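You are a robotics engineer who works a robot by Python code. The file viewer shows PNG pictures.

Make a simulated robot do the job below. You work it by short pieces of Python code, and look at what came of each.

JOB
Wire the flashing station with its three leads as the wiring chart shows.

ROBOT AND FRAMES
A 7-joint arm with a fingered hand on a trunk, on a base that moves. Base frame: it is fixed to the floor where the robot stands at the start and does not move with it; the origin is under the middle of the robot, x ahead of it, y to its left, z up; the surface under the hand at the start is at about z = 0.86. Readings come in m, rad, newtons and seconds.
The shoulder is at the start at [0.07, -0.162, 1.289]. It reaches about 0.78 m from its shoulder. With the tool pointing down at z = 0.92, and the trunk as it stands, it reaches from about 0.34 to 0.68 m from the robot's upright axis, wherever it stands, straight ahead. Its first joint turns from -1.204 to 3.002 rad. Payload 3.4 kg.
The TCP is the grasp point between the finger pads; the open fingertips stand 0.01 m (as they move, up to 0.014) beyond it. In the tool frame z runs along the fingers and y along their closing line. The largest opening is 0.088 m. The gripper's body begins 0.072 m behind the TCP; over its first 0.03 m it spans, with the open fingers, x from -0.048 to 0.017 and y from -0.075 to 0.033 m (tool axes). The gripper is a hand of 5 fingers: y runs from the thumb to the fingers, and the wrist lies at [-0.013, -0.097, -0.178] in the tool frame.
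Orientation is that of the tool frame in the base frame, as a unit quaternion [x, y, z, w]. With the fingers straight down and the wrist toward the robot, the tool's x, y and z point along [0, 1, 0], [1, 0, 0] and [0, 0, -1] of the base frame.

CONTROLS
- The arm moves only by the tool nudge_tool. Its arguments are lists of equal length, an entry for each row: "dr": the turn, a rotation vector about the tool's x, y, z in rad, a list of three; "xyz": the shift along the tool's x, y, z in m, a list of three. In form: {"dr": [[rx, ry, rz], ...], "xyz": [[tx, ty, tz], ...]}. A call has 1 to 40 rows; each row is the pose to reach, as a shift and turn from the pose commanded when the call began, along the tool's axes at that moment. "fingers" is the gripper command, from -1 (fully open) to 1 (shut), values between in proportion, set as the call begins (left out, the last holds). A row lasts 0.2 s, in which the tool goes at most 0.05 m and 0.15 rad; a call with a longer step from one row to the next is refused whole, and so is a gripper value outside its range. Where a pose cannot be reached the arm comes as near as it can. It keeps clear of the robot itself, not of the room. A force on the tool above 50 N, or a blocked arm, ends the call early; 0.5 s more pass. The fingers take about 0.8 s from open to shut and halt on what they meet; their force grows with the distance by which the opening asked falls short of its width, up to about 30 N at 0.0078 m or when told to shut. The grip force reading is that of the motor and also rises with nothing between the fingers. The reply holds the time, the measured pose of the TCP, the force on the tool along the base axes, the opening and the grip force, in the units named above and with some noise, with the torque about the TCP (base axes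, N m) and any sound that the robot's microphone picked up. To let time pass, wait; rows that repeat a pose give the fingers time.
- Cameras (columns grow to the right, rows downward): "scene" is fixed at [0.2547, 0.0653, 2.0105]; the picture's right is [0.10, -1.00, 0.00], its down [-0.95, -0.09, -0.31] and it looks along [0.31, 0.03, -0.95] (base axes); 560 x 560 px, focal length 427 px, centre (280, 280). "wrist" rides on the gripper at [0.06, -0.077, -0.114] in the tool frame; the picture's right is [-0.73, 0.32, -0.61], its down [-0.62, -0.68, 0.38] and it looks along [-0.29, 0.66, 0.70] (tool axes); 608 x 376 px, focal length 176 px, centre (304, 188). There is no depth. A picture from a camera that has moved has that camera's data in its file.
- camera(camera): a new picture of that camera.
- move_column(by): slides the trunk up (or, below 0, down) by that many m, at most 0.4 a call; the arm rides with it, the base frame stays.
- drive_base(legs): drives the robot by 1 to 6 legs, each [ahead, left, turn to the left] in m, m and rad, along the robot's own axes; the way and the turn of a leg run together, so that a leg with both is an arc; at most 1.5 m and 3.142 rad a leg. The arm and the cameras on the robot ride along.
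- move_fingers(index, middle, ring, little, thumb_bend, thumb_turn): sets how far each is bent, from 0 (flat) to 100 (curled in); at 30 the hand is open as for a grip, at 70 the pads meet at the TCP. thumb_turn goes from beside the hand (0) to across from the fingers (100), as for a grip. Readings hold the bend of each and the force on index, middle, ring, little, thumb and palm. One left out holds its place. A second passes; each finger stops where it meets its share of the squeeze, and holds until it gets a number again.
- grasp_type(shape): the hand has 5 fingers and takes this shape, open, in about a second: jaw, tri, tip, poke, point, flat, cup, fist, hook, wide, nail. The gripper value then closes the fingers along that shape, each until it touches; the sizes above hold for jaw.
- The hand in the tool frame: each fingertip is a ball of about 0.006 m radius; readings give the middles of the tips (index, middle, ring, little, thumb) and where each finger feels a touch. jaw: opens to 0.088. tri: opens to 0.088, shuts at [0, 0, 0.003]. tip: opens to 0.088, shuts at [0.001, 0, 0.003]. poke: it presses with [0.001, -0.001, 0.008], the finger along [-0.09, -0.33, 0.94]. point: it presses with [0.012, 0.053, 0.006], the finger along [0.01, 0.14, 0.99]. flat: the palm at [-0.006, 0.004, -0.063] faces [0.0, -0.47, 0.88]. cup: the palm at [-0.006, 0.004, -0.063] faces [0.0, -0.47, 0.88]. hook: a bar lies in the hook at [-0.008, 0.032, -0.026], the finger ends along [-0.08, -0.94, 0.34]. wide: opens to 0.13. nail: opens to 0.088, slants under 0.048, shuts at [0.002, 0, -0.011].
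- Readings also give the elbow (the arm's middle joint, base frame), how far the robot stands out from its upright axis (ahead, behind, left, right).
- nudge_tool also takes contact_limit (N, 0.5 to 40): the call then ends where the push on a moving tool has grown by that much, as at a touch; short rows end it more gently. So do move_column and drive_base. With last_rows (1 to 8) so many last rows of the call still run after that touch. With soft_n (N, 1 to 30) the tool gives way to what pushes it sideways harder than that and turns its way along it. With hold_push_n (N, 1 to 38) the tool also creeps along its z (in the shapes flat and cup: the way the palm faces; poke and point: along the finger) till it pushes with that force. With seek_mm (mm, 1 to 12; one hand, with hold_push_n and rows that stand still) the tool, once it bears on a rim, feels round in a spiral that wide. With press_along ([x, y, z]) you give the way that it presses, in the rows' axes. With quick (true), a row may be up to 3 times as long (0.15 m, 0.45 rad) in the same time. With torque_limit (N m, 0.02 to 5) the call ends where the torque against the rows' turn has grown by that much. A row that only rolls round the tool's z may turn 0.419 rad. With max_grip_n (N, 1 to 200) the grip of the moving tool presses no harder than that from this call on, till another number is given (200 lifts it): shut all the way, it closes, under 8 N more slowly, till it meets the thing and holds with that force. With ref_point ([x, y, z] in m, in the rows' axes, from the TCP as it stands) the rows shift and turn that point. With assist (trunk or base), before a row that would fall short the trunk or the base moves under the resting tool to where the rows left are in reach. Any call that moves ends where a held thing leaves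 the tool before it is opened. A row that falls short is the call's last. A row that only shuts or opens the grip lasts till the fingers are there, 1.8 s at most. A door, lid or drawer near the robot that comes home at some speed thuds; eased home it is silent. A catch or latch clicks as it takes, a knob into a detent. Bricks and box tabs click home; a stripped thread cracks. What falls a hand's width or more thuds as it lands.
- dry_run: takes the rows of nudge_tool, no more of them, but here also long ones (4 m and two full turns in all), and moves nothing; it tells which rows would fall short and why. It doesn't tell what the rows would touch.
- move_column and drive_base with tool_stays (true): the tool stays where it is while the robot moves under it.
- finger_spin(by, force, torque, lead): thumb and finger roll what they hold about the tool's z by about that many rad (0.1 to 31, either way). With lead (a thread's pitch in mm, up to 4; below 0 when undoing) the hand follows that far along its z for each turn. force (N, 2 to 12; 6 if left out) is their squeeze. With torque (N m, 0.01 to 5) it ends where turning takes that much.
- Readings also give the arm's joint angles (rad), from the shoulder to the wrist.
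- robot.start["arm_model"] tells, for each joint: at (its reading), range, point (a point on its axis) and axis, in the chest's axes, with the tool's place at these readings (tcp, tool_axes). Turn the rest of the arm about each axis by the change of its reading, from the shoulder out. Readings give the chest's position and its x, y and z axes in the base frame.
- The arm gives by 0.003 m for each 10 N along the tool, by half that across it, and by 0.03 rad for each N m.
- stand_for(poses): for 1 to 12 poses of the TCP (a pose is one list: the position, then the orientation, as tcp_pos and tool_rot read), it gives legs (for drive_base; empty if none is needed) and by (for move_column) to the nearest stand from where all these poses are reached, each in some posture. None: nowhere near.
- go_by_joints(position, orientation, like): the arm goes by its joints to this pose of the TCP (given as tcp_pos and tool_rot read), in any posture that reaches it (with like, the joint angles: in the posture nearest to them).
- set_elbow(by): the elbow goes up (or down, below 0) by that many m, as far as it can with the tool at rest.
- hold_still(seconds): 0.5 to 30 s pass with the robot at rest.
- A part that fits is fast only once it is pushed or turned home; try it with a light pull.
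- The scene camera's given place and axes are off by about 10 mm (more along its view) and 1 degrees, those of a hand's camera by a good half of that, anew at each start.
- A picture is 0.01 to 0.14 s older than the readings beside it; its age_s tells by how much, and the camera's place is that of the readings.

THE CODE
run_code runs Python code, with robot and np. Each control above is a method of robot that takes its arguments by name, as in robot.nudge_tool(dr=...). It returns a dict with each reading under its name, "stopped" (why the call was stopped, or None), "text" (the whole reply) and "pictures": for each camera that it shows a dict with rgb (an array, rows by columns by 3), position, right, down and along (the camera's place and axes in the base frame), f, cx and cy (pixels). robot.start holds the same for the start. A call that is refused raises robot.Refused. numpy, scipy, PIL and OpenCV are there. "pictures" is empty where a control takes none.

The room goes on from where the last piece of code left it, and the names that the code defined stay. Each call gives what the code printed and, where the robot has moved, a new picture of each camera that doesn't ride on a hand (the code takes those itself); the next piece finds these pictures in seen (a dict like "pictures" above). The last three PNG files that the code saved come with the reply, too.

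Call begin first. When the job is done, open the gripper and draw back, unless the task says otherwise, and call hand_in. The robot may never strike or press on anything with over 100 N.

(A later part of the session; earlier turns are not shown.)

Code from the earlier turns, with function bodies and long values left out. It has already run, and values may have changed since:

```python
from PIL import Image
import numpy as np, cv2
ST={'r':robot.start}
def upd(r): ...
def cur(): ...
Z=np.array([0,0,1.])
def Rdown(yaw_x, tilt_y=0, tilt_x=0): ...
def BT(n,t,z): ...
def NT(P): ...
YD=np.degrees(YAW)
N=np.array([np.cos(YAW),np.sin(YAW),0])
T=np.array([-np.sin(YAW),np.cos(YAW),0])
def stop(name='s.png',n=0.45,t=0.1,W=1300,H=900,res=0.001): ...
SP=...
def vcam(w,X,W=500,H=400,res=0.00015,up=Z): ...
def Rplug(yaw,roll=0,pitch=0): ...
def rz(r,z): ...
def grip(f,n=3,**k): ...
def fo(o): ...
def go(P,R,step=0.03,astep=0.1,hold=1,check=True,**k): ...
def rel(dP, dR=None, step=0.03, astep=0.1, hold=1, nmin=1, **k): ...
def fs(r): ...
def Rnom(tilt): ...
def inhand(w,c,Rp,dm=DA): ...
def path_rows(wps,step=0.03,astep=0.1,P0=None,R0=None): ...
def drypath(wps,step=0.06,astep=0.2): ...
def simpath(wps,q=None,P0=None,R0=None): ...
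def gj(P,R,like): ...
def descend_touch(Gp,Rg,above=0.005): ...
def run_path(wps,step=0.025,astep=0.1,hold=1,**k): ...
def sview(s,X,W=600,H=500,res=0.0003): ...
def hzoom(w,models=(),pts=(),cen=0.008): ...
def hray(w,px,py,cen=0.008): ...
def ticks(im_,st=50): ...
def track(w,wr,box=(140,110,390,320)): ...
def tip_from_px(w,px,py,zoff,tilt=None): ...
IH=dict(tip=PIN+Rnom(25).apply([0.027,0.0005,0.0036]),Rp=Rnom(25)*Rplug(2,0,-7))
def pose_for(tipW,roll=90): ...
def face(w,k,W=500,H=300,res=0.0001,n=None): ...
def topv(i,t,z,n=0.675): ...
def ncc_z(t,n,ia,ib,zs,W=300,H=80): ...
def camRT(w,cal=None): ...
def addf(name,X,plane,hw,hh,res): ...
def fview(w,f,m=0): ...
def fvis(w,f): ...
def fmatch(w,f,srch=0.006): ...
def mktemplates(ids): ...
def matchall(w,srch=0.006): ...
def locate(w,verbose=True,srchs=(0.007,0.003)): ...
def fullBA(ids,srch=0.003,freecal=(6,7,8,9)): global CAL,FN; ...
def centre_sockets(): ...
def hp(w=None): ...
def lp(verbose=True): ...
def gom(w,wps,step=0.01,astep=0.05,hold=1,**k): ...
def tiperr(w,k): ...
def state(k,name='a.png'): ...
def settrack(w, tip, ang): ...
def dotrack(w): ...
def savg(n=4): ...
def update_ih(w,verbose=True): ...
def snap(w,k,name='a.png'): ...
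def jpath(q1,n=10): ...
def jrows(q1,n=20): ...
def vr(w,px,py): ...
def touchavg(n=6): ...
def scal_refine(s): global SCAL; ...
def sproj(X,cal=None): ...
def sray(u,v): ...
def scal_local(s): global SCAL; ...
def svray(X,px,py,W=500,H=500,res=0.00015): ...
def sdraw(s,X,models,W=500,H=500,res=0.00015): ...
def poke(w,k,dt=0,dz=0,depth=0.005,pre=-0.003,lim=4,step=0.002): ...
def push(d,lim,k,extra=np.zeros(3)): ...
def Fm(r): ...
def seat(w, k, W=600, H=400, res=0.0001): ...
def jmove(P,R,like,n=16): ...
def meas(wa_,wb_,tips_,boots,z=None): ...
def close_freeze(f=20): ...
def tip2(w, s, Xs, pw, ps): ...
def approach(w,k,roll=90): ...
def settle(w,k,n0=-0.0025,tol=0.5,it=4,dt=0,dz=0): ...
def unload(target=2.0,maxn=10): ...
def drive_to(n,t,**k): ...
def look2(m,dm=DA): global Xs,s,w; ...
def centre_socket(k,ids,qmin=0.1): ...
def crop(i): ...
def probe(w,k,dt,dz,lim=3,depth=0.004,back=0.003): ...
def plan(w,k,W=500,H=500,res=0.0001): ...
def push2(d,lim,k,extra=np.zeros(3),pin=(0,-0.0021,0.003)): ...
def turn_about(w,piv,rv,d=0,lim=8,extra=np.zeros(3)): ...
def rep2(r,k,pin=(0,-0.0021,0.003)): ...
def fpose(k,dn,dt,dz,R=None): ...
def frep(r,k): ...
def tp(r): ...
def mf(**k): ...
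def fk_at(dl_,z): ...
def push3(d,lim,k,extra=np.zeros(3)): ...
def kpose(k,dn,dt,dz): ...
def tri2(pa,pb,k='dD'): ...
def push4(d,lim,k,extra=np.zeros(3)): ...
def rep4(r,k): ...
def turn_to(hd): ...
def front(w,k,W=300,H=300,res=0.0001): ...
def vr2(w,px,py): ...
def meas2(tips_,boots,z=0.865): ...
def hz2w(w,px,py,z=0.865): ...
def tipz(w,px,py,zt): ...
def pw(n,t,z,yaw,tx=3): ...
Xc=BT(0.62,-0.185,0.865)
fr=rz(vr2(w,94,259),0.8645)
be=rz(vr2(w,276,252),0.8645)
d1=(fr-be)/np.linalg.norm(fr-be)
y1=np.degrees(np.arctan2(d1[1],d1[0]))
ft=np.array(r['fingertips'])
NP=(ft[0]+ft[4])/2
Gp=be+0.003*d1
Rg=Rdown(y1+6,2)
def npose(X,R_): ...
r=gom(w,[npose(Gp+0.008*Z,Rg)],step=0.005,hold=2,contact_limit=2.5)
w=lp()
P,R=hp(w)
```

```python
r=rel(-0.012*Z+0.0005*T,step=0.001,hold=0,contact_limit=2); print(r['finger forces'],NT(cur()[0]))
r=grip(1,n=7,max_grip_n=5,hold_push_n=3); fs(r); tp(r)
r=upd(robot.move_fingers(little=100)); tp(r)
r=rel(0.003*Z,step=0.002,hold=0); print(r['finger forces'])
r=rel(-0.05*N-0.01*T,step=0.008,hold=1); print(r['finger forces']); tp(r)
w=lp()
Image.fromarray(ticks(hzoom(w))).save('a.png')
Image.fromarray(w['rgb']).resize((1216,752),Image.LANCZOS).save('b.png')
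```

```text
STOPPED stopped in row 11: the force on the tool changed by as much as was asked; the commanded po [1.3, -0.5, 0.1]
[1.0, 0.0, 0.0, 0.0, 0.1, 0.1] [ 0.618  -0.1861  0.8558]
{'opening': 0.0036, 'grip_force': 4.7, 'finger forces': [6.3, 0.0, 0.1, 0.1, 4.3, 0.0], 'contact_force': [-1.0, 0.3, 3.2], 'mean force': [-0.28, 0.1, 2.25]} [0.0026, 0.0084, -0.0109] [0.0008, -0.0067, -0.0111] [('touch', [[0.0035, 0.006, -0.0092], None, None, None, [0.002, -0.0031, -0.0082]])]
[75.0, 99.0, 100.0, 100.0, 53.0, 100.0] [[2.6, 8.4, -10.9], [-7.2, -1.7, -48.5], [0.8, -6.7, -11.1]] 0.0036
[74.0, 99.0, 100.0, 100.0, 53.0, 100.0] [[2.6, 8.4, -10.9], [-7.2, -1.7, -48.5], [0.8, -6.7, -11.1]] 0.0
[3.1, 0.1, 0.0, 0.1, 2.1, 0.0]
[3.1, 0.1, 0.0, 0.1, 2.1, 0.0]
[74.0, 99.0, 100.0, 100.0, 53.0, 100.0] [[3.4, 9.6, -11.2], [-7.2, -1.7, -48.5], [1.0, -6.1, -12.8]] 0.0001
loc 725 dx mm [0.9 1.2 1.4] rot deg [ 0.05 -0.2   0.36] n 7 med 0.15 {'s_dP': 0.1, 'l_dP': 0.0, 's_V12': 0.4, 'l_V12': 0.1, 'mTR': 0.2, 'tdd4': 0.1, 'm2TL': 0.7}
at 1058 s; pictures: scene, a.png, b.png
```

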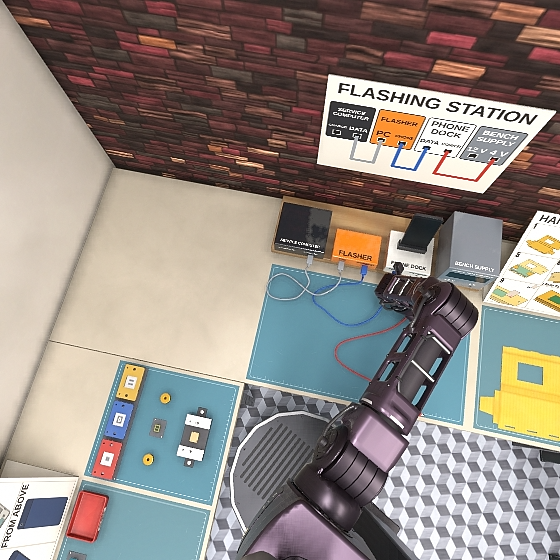

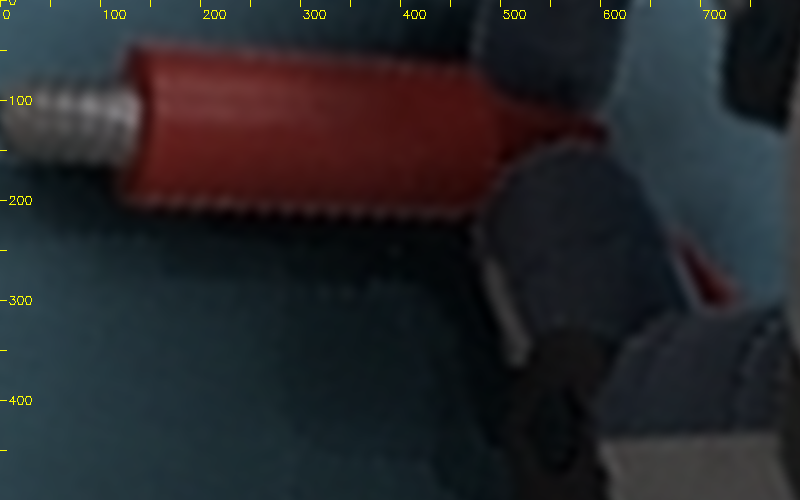

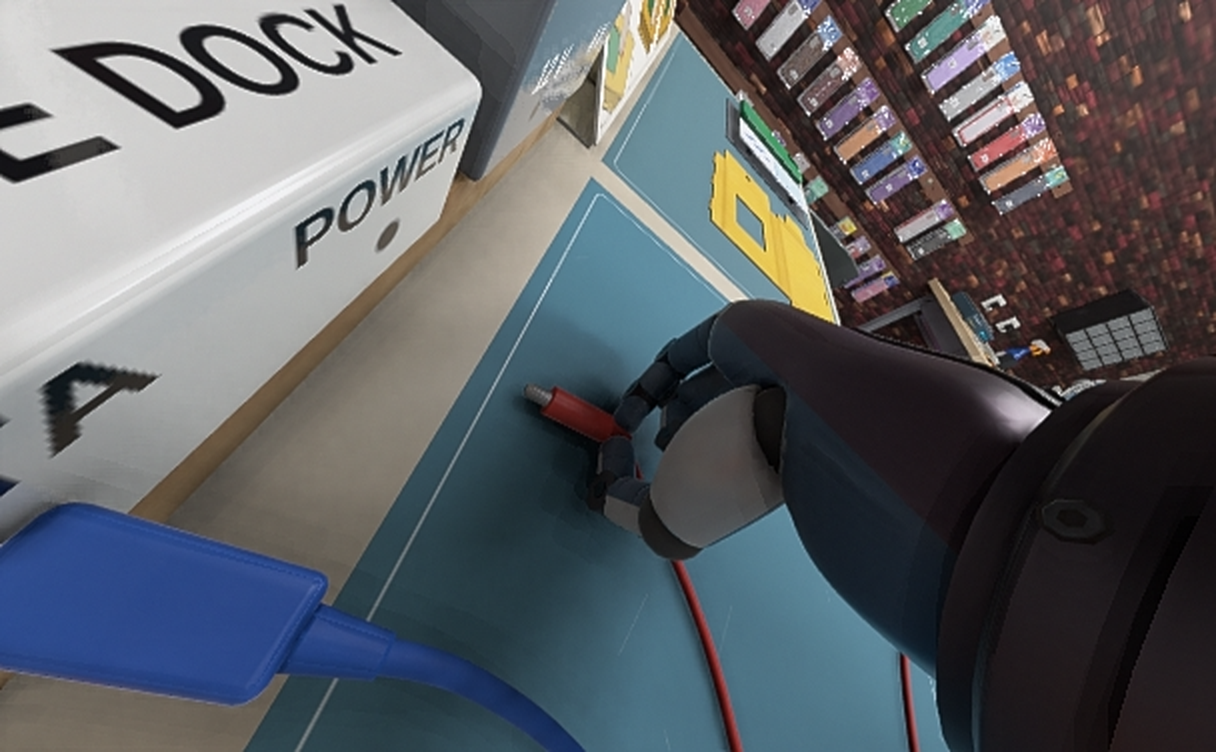

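```python
r=rel(-0.003*Z,step=0.001,hold=0,contact_limit=2)
r=grip(fo(0.021),n=4,max_grip_n=5); tp(r)
r=rel(0.016*Z,step=0.005,hold=2)
w=lp(); Xc=BT(0.585,-0.198,0.865)
Image.fromarray(ticks(vcam(w,Xc,500,500,0.0002))).resize((1000,1000),Image.LANCZOS).save('a.png')
```

```text
STOPPED stopped in row 4: the force on the tool changed by as much as was asked; the commanded pos [0.4, 0.3, 0.9]
[71.0, 93.0, 96.0, 97.0, 50.0, 100.0] [[1.8, 15.4, -10.9], [-7.5, -2.9, -40.3], [1.7, -17.5, -11.4]] 0.0207
loc 728 dx mm [0.4 2.2 1.1] rot deg [ 0.21 -0.17  0.22] n 11 med 0.13 {'s_dP': 0.1, 'l_dP': 0.1, 's_V12': 0.6, 'l_V12': 0.2, 'td2': 0.1, 'mTR': 0.1, 'tdd3': 0.1, 'tdd4': 0.0, 'tdd5': 0.1, 'm2TL': 0.6, 'dis0': 0.2}
at 1062 s; pictures: scene, a.png
```

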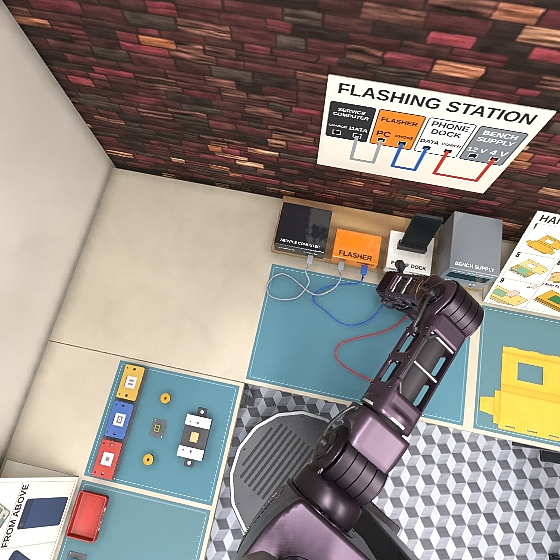

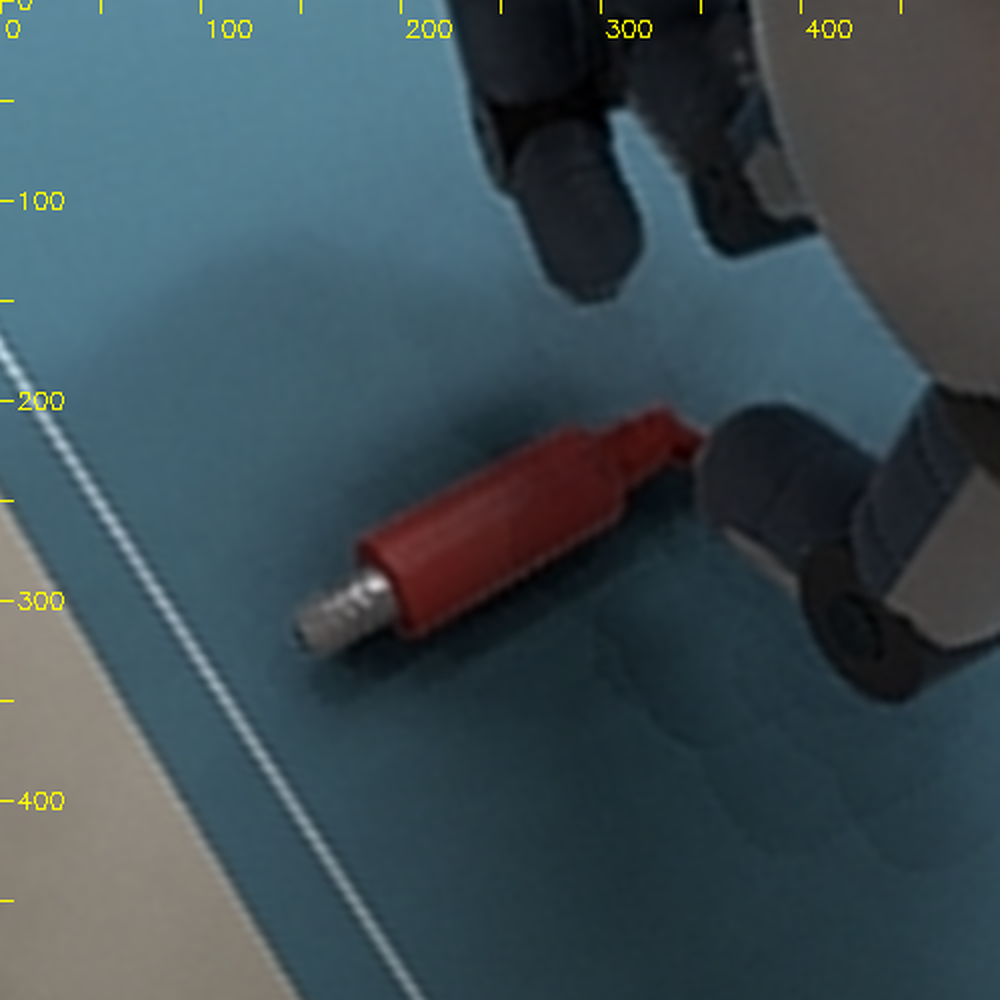

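```python
a1=rz(vr2(w,149,318),0.8645); be=rz(vr2(w,337,215),0.8645); d1=(a1-be)/np.linalg.norm(a1-be); y1=np.degrees(np.arctan2(d1[1],d1[0])); print(NT(a1),NT(be),y1,np.linalg.norm(a1-be))
ft=np.array(ST['r']['fingertips']); NP=(ft[0]+ft[4])/2
Gp=a1-d1*(0.0093+0.0145); Rg=Rdown(y1,1,-1.5)
r=gom(w,[npose(Gp+0.016*Z,Rg)],step=0.008,hold=1,contact_limit=3); w=lp(False)
r=gom(w,[npose(Gp+0.006*Z,Rg)],step=0.004,hold=1,contact_limit=2.5); w=lp(False); P,R=hp(w); print(NT(P+R.apply(NP)-Gp)*1000,r['finger forces'])
r=rel(-0.008*Z,step=0.001,hold=0,contact_limit=2); print(r['finger forces'])
r=grip(fo(0.021),n=4,hold_push_n=3); print(r['finger forces'],Fm(r)); w=lp(False); P,R=hp(w); print(NT(P+R.apply(NP)))
r=grip(1,n=7,max_grip_n=5,hold_push_n=3); fs(r); tp(r)
w=lp(False); i1=ticks(hzoom(w,cen=-0.002)); P,R=hp(w); print(NT(P+R.apply(NP)))
r=rel(0.006*Z,step=0.006,hold=2); fs(r); tp(r)
ta=touchavg(4); r=ST['r']; tp(r); print(r['finger forces'],(ta*1000).round(1))
w=lp(False); i2=ticks(hzoom(w,cen=-0.002))
Image.fromarray(np.hstack([i1,i2])).save('a.png')
```

```text
[ 0.6093 -0.196   0.8645] [ 0.5648 -0.1953  0.8645] -7.843185987457824 0.04450811131827439
[0.6513 0.2181 5.8532] [0.0, 0.1, 0.0, 0.0, 0.0, 0.0]
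STOPPED stopped in row 7: the force on the tool changed by as much as was asked; the commanded pos [-0.1, -0.3, 0.4]
[0.0, 0.1, 0.1, 0.0, 0.0, 0.0]
[0.2, 0.0, 0.0, 0.0, 4.2, 0.0] [0.0073 0.7665 1.8   ]
[ 0.5862 -0.1953  0.8653]
{'opening': 0.0067, 'grip_force': 5.0, 'finger forces': [6.5, 0.0, 0.0, 0.0, 5.5, 0.0], 'contact_force': [0.2, -0.3, 4.1], 'mean force': [-0.05, -0.09, 2.87]} [0.0028, 0.0066, -0.0104] [0.0022, -0.0114, -0.0121] [('touch', [[0.0039, 0.0042, -0.0088], None, None, None, [0.0022, -0.0082, -0.0105]])]
[75.0, 99.0, 100.0, 100.0, 50.0, 100.0] [[2.8, 6.6, -10.4], [-7.3, -2.8, -46.6], [2.2, -11.4, -12.1]] 0.0067
[ 0.586  -0.1956  0.8652]
{'opening': 0.0057, 'grip_force': 4.8, 'finger forces': [3.8, 0.0, 0.0, 0.0, 3.7, 0.0], 'contact_force': [-0.4, 0.1, 0.3], 'mean force': [0.2, 0.31, -0.19]} [0.0035, 0.0069, -0.0103] [0.0022, -0.0114, -0.0121] [('touch', [[0.0022, 0.0027, -0.0102], None, None, None, [0.0021, -0.0082, -0.0109]])]
[75.0, 99.0, 100.0, 100.0, 50.0, 100.0] [[3.5, 6.9, -10.3], [-7.3, -1.4, -46.9], [2.2, -11.4, -12.1]] 0.0057
[75.0, 99.0, 100.0, 100.0, 50.0, 100.0] [[3.5, 6.9, -10.3], [-7.3, -1.4, -46.9], [2.2, -11.4, -12.1]] 0.0055
[4.0, 0.0, 0.0, 0.1, 3.9, 0.0] [[  3.3   3.1 -10.1]
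 [  nan   nan   nan]
 [  2.1  -8.1 -11. ]]
at 1073 s; pictures: scene, a.png
```

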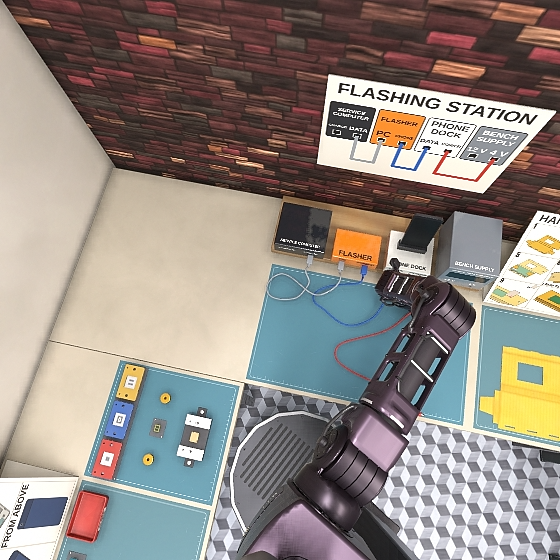

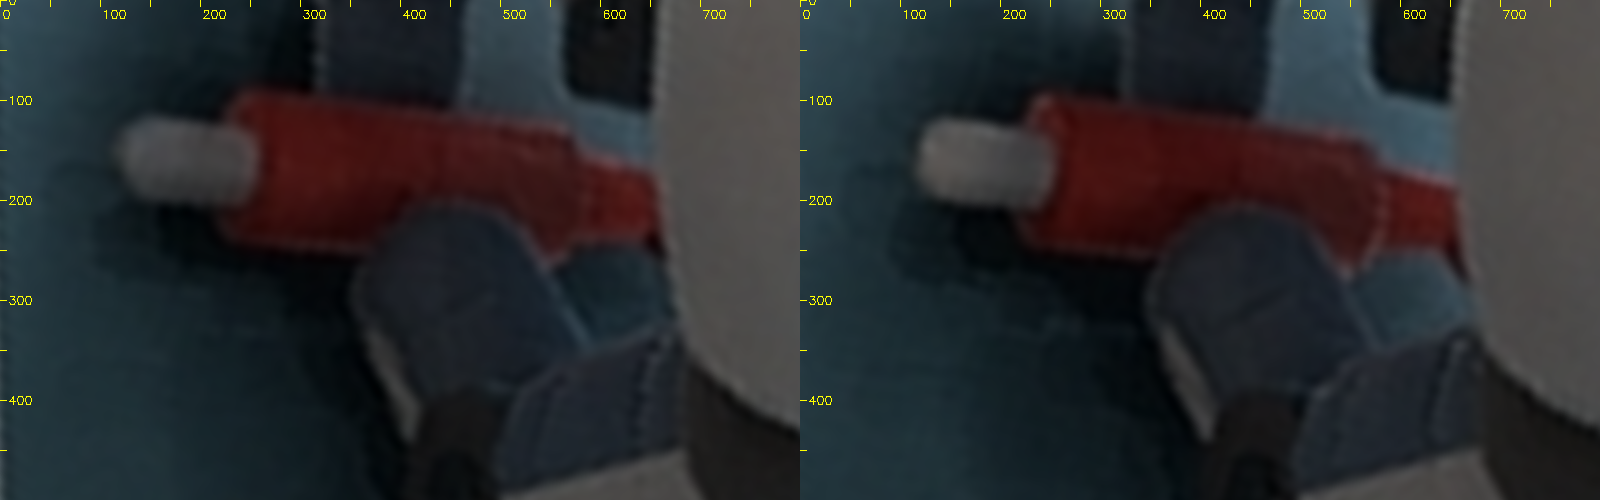

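```python
ims=[]
for f_ in (10,15):
    r=grip(1,n=5,max_grip_n=f_); tp(r); print(r['finger forces'])
    ta=touchavg(4); r=ST['r']; tp(r); print(r['finger forces'],(ta[[0,2]]*1000).round(1).tolist())
    w=lp(False); ims.append(ticks(hzoom(w,cen=-0.002)))
Image.fromarray(np.hstack(ims)).save('a.png')
```

```text
[75.0, 100.0, 100.0, 100.0, 50.0, 100.0] [[3.0, 5.9, -10.4], [-6.9, -2.1, -48.3], [2.1, -11.3, -12.0]] 0.0052
[9.0, 0.0, 0.0, 0.0, 9.1, 0.0]
[75.0, 100.0, 100.0, 100.0, 50.0, 100.0] [[3.0, 5.9, -10.4], [-6.9, -2.1, -48.3], [2.1, -11.3, -12.0]] 0.0052
[9.0, 0.0, 0.1, 0.0, 9.0, 0.1] [[2.9, 3.1, -10.0], [2.1, -6.9, -10.7]]
[75.0, 100.0, 100.0, 100.0, 50.0, 100.0] [[3.3, 5.6, -9.1], [-6.9, -2.1, -48.3], [2.1, -11.3, -12.0]] 0.0039
[13.5, 0.0, 0.0, 0.0, 13.4, 0.1]
[75.0, 100.0, 100.0, 100.0, 50.0, 100.0] [[3.3, 5.6, -9.1], [-6.9, -2.1, -48.3], [2.1, -11.3, -12.0]] 0.0039
[13.4, 0.0, 0.0, 0.0, 13.4, 0.0] [[2.9, 3.1, -10.0], [1.8, -6.9, -10.9]]
at 1079 s; pictures: scene, a.png
```

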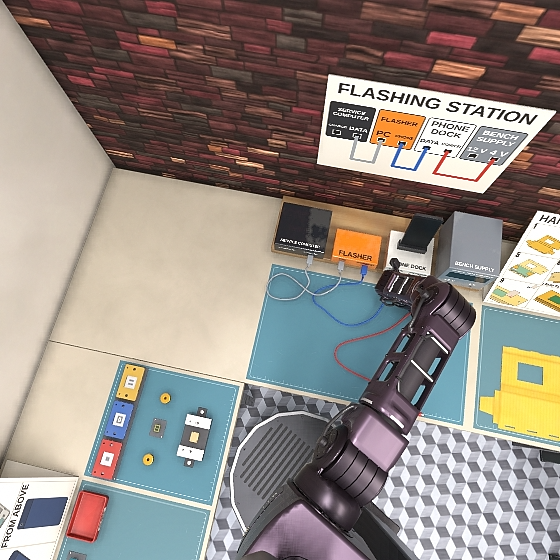

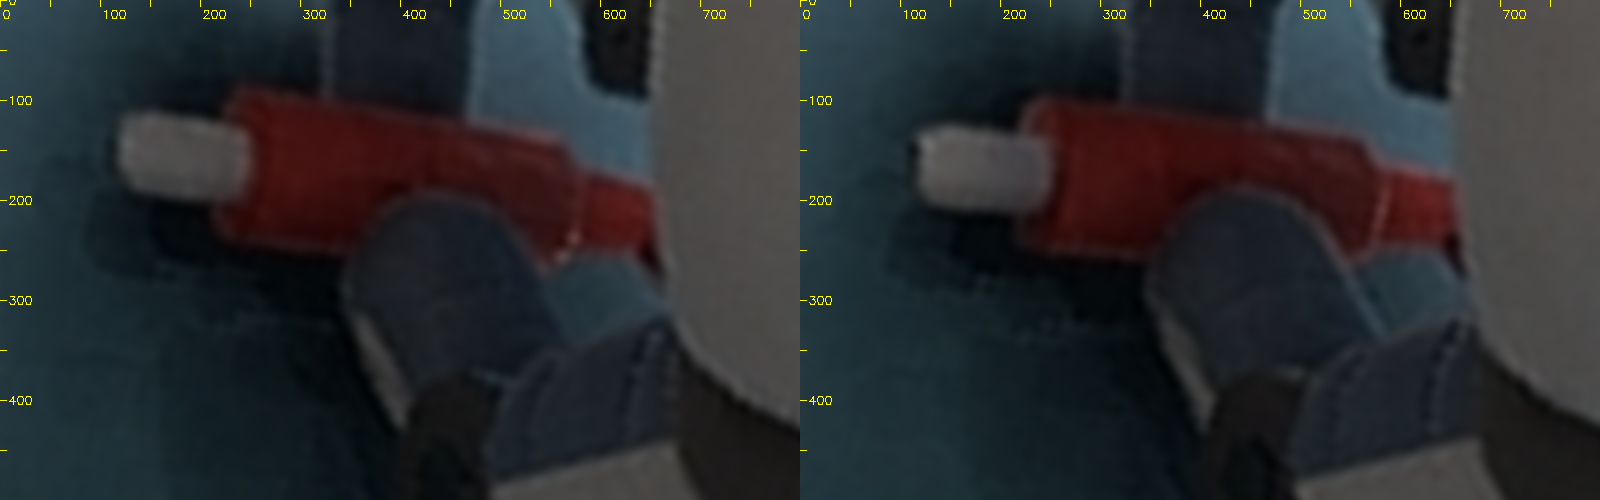

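```python
r=grip(1,n=5,max_grip_n=19); tp(r); print(r['finger forces'])
r=rel(0.004*Z,step=0.004,hold=1)
ta=touchavg(4); r=ST['r']; tp(r); print(r['finger forces'],(ta[[0,2]]*1000).round(1).tolist())
w=lp(False); Image.fromarray(ticks(hzoom(w))).save('a.png')
```

```text
[75.0, 100.0, 100.0, 100.0, 50.0, 100.0] [[3.3, 5.6, -9.1], [-6.9, -2.1, -48.3], [2.1, -11.3, -12.0]] 0.0038
[16.6, 0.0, 0.0, 0.1, 16.4, 0.1]
[75.0, 100.0, 100.0, 100.0, 50.0, 100.0] [[3.3, 5.6, -9.1], [-6.9, -2.1, -48.3], [2.1, -11.3, -12.0]] 0.0038
[16.6, 0.0, 0.0, 0.0, 16.4, 0.0] [[2.9, 2.8, -10.0], [1.9, -6.9, -10.9]]
at 1083 s; pictures: scene, a.png
```

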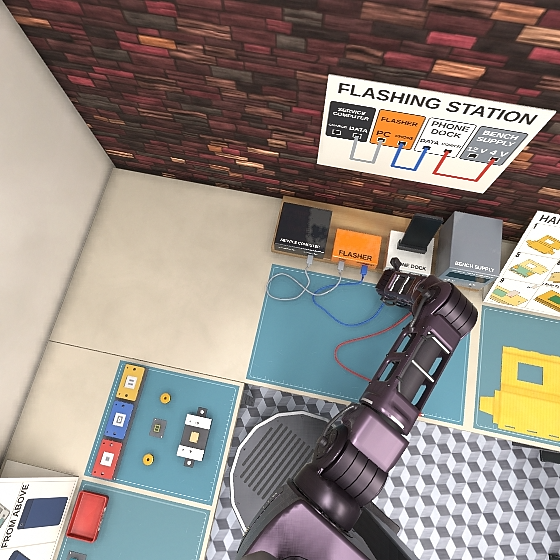

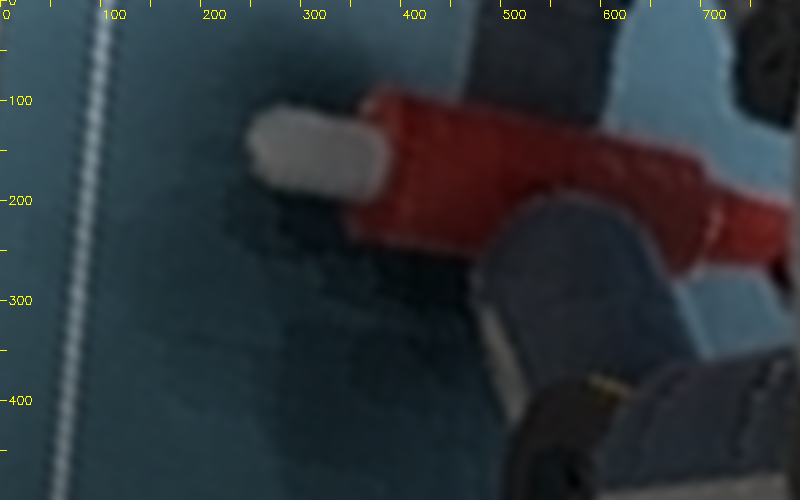

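```python
for zt in (-0.0104,-0.009):
    Xt=tipz(w,243,144,zt+0.0004); Xf=tipz(w,372,163,zt+0.0002); Xr=tipz(w,708,214,zt-0.0002); print((Xt*1000).round(1),(Xf*1000).round(1),(Xr*1000).round(1))
```

```text
[ 26.5  -5.5 -10. ] [ 17.   -4.4 -10.2] [-10.7  -1.3 -10.6]
[26.  -4.6 -8.6] [16.4 -3.5 -8.8] [-11.7  -0.3  -9.2]
at 1083 s; pictures: none, as the robot has not moved
```

```python
IH['tip']=tipz(w,243,144,-0.009); IH['Rp']=Rnom(1)*Rplug(6.4,0,0); print(IH['tip'],IH['Rp'].apply([1,0,0]))
r=gom(w,[pose_for(SP['dP']-0.04*N-0.015*Z,0),pose_for(SP['dP']-0.02*N,0)],step=0.01,astep=0.04,hold=2,contact_limit=3); print(r['finger forces'])
w=lp(); tiperr(w,'dP'); i1=ticks(hzoom(w,pts=[hp(w)[0]+hp(w)[1].apply(IH['tip']),SP['dP']]))
Image.fromarray(w['rgb']).resize((1216,752),Image.LANCZOS).save('b.png')
r=gom(w,[pose_for(SP['dP']-0.005*N,0)],step=0.005,astep=0.04,hold=2,contact_limit=2.5); w=lp(); tiperr(w,'dP')
w=settle(w,'dP',it=3); print(ST['r']['finger forces'])
Image.fromarray(np.hstack([i1,ticks(hzoom(w,pts=[hp(w)[0]+hp(w)[1].apply(IH['tip']),SP['dP']]))])).save('a.png')
```

```text
[ 0.0262 -0.0048 -0.009 ] [ 0.9936 -0.1115  0.0173]
[17.2, 0.0, 0.0, 0.0, 16.8, 0.0]
loc 740 dx mm [0.  0.8 0.5] rot deg [-0.04 -0.42  0.26] n 10 med 0.06 {'td0': 0.0, 'td1': 0.0, 'td2': 0.1, 'mTR': 0.2, 'tdd0': 0.1, 'tdd1': 0.1, 'tdd2': 0.1, 'tdd3': 0.0, 'tdd4': 0.0, 'tdd5': 0.1}
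tip-socket mm (n,t,z) [-19.93   0.43  -0.44] axis [1.    0.004 0.005]
loc 741 dx mm [-0.2  1.3  0. ] rot deg [0.12 0.   0.26] n 5 med 0.08 {'td0': 0.0, 'td2': 0.1, 'tdd0': 0.1, 'tdd1': 0.1, 'tdd5': 0.1}
tip-socket mm (n,t,z) [-4.88  0.39  0.69] axis [ 1.    -0.007 -0.006]
tip-socket mm (n,t,z) [-2.91 -0.24 -0.88] axis [ 1.    -0.006 -0.005]
tip-socket mm (n,t,z) [-2.09  0.07  0.36] axis [ 1.    -0.006 -0.004]
[17.3, 0.0, 0.0, 0.0, 16.9, 0.1]
at 1089 s; pictures: scene, b.png, a.png
```

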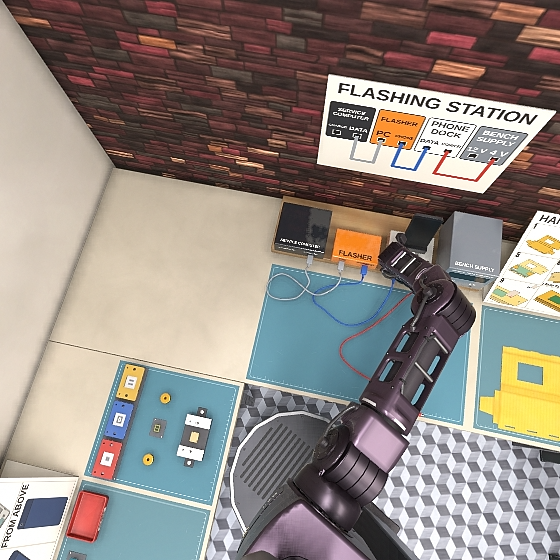

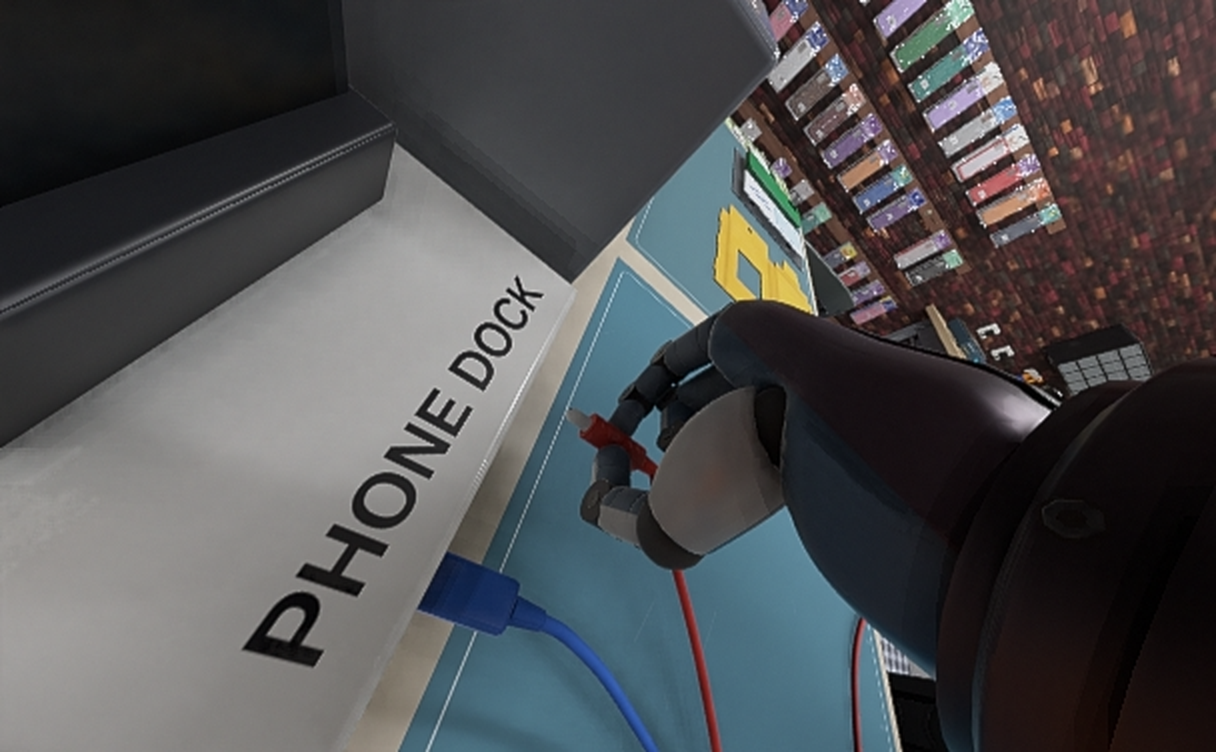

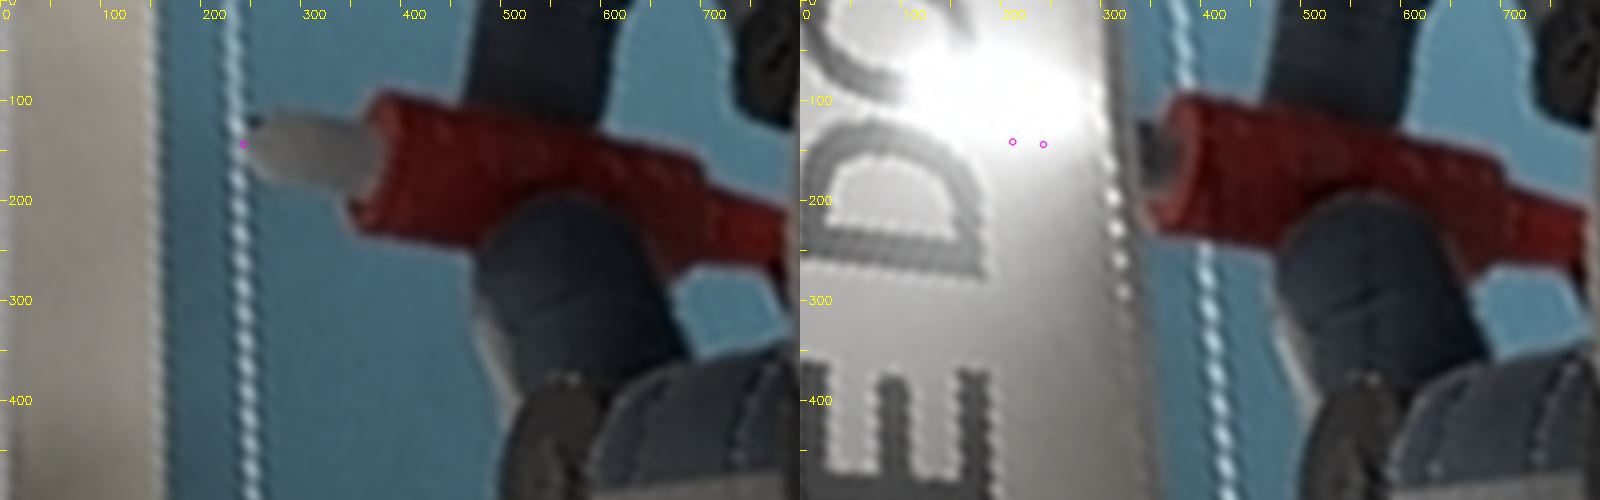

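```python
w,e,r=poke(w,'dP',depth=0.006,pre=None,lim=3,step=0.0015); tp(r); snap(w,'dP')
Image.fromarray(plan(w,'dP',700,700,0.0001)).save('b.png')
```

```text
STOPPED stopped in row 8: the force on the tool changed by as much a [-0.3, 1.0, 0.9]
tip-socket mm (n,t,z) [ 3.53  0.02 -0.21] axis [ 1.    -0.005 -0.006]
force [-3.1929  0.326   0.35  ] [19.0, 0.1, 0.1, 0.1, 19.0, 0.0] []
[75.0, 100.0, 100.0, 100.0, 50.0, 100.0] [[3.2, 6.9, -11.4], [-6.9, -2.1, -48.3], [2.1, -11.3, -12.0]] 0.004
at 1091 s; pictures: scene, a.png, b.png
```

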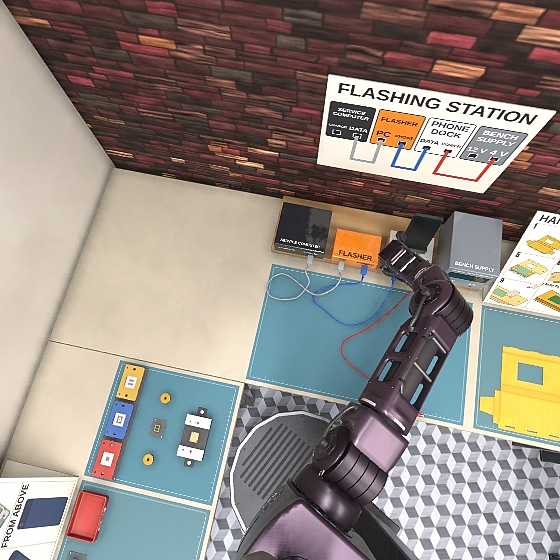

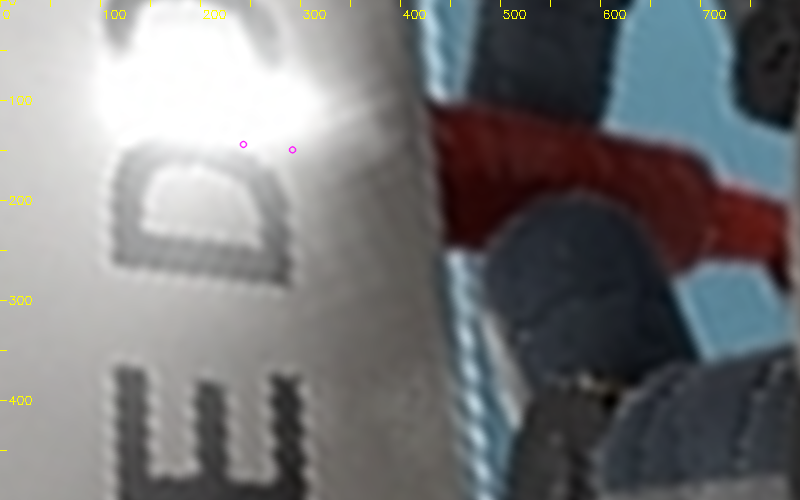

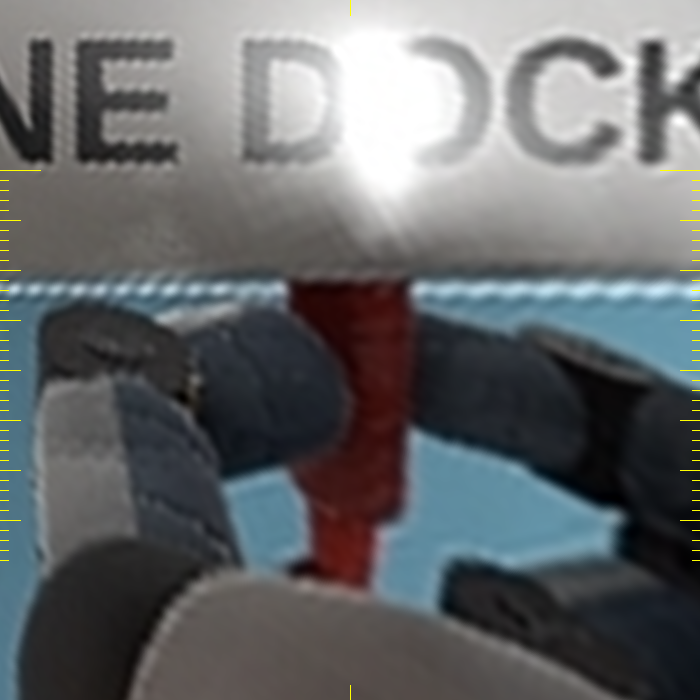

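```python
def push5(d,lim,k):
    P,R=hp(w); e=NT(P+R.apply(IH['tip'])-SP[k])
    r=rel(d*N-0.6*np.clip(e[1],-.001,.001)*T-0.6*np.clip(e[2],-.001,.001)*Z,step=0.001,hold=2,contact_limit=lim)
    w_=lp(False); P,R=hp(w_)
    print('F',Fm(r).round(1),r['finger forces'],'tips',np.round(np.array(r['fingertips'])[[0,4]]*1000,1).tolist(),[l for l in r['text'].split('\n') if 'heard' in l],'tip',(NT(P+R.apply(IH['tip'])-SP[k])*1000).round(1))
    return w_,r
ims=[plan(w,'dP',450,600)]
for i in range(3):
    w,r=push5(0.0025,6,'dP'); ims.append(plan(w,'dP',450,600)); f=Fm(r)
    if f[0]<-9.5 or abs(f[1])>2.5 or abs(f[2])>2.5 or 'heard' in r['text']: break
Image.fromarray(np.hstack(ims)).save('b.png')
```

```text
F [-4.4  1.3  0.6] [18.6, 0.0, 0.0, 0.0, 18.6, 0.0] tips [[2.5, 5.8, -9.7], [1.4, -11.3, -12.5]] [] tip [ 4.6 -0.2  0.3]
F [-6.4  1.   0.6] [18.6, 0.0, 0.0, 0.1, 18.6, 0.0] tips [[2.5, 5.8, -9.7], [1.4, -11.3, -12.5]] [] tip [ 5.1 -0.2 -1.3]
F [-9.9  0.9  0.6] [17.8, 0.1, 0.1, 0.0, 18.1, 0.0] tips [[2.5, 5.8, -9.7], [1.4, -11.3, -12.5]] [] tip [ 7.  -0.5 -1. ]
at 1095 s; pictures: scene, b.png
```

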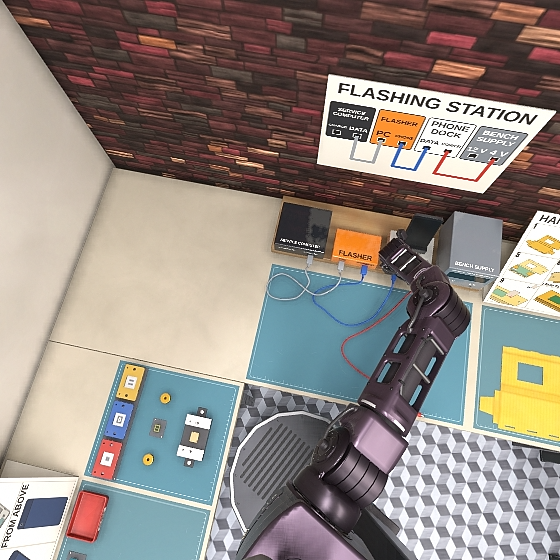

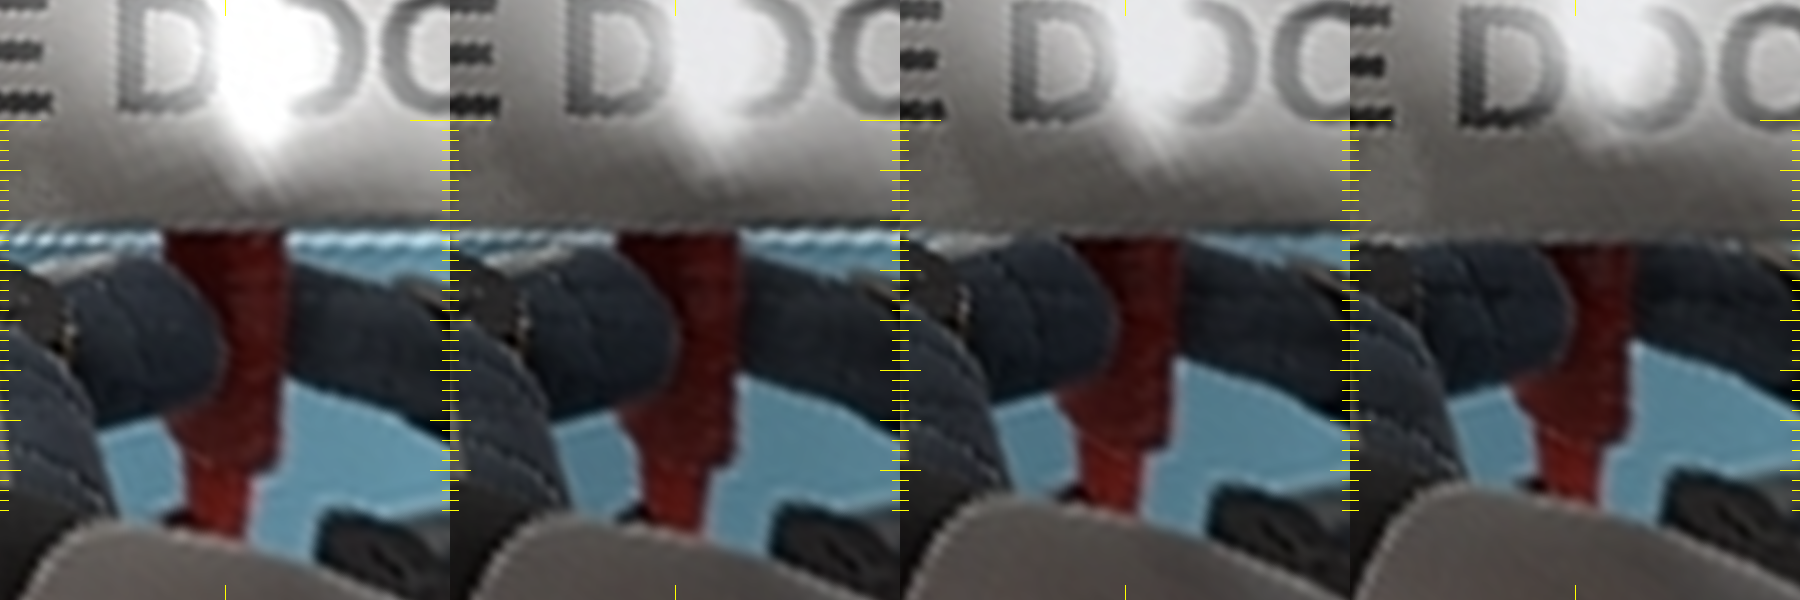

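```python
ims=[]
for i in range(3):
    w,r=push5(0.002,6,'dP'); ims.append(plan(w,'dP',450,600)); f=Fm(r)
    if f[0]<-14 or abs(f[1])>3 or abs(f[2])>3 or 'heard' in r['text']: break
Image.fromarray(np.hstack(ims)).save('b.png')
```

```text
F [-11.5   0.3   0.7] [17.2, 0.1, 0.1, 0.1, 17.4, 0.1] tips [[2.5, 5.8, -9.7], [1.7, -10.5, -11.9]] [] tip [7.7 0.4 0.2]
F [-9.   1.2  0.4] [17.1, 0.1, 0.0, 0.0, 17.5, 0.1] tips [[2.5, 5.8, -9.7], [1.7, -10.5, -11.9]] ['heard: snap'] tip [11.7  0.6  1.3]
at 1097 s; pictures: scene, b.png
```

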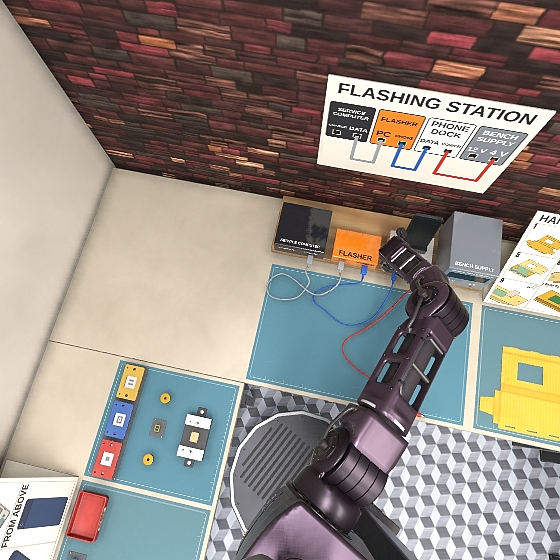

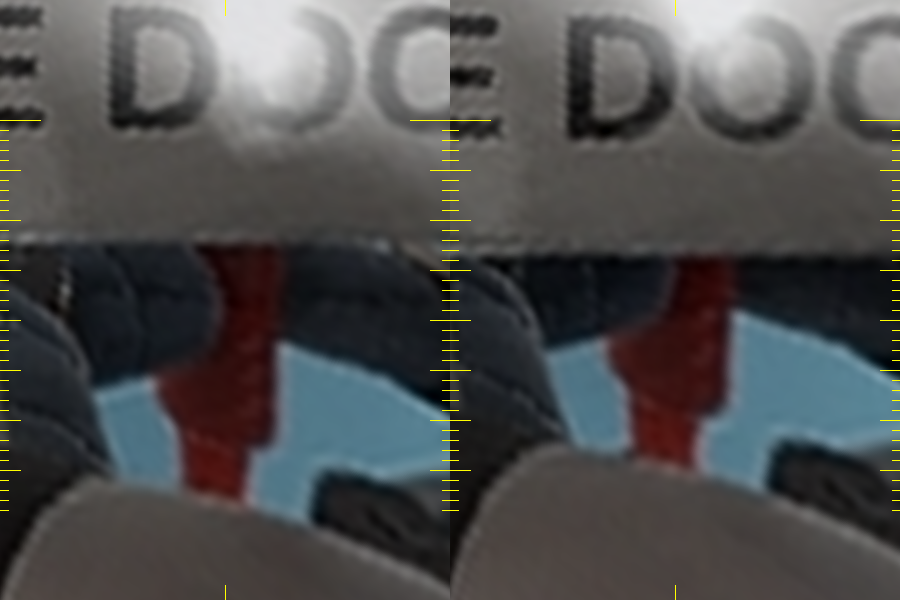

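```python
w,r=push5(0.0015,5,'dP'); ims=[plan(w,'dP',450,600)]
unload(2.5); w=lp(False); ims.append(plan(w,'dP',450,600))
r=grip(fo(0.018),n=5,max_grip_n=6); tp(r); print(r['finger forces'],Fm(r))
r=rel(0.022*Z-0.003*N,step=0.004,hold=1,contact_limit=3); w=lp(False)
r=gom(w,[(BT(0.58,-0.183,0.935),Rdown(YD,2))],step=0.015,astep=0.05,hold=2); w=lp()
Image.fromarray(np.hstack(ims)).save('a.png')
Image.fromarray(np.hstack([plan(w,'dD',600,600),plan(w,'dP',600,600)])).save('b.png')
s=stop('s.png',0.45,-0.15,1000,800,0.0005)
```

```text
F [-11.2   1.6   1.2] [16.5, 0.0, 0.0, 0.0, 18.4, 0.0] tips [[2.9, 5.6, -12.5], [1.7, -10.5, -11.9]] [] tip [12.   0.1  1.1]
[[-11.0, 2.2, 2.3], [-6.9, 1.9, 2.1], [-0.7, 0.4, 0.0], [1.4, 1.4, 0.1], [3.1, 1.1, 1.4]]
[72.0, 93.0, 95.0, 96.0, 50.0, 100.0] [[1.9, 14.6, -11.0], [-6.5, -4.5, -40.1], [2.8, -16.5, -11.3]] 0.0186
[0.0, 0.1, 0.0, 0.0, 0.1, 0.1] [0.4317 0.0123 0.19  ]
loc 764 dx mm [-0.3  1.9  0.4] rot deg [ 0.16 -0.07  0.19] n 12 med 0.03 {'l_dD': 0.0, 'td0': 0.0, 'td1': 0.0, 'td2': 0.1, 'mTR': 0.1, 'tdd0': 0.0, 'tdd1': 0.0, 'tdd2': 0.0, 'tdd3': 0.0, 'tdd4': 0.0, 'tdd5': 0.0, 'm2TL': 0.1}
at 1109 s; pictures: scene, a.png, b.png, s.png
```

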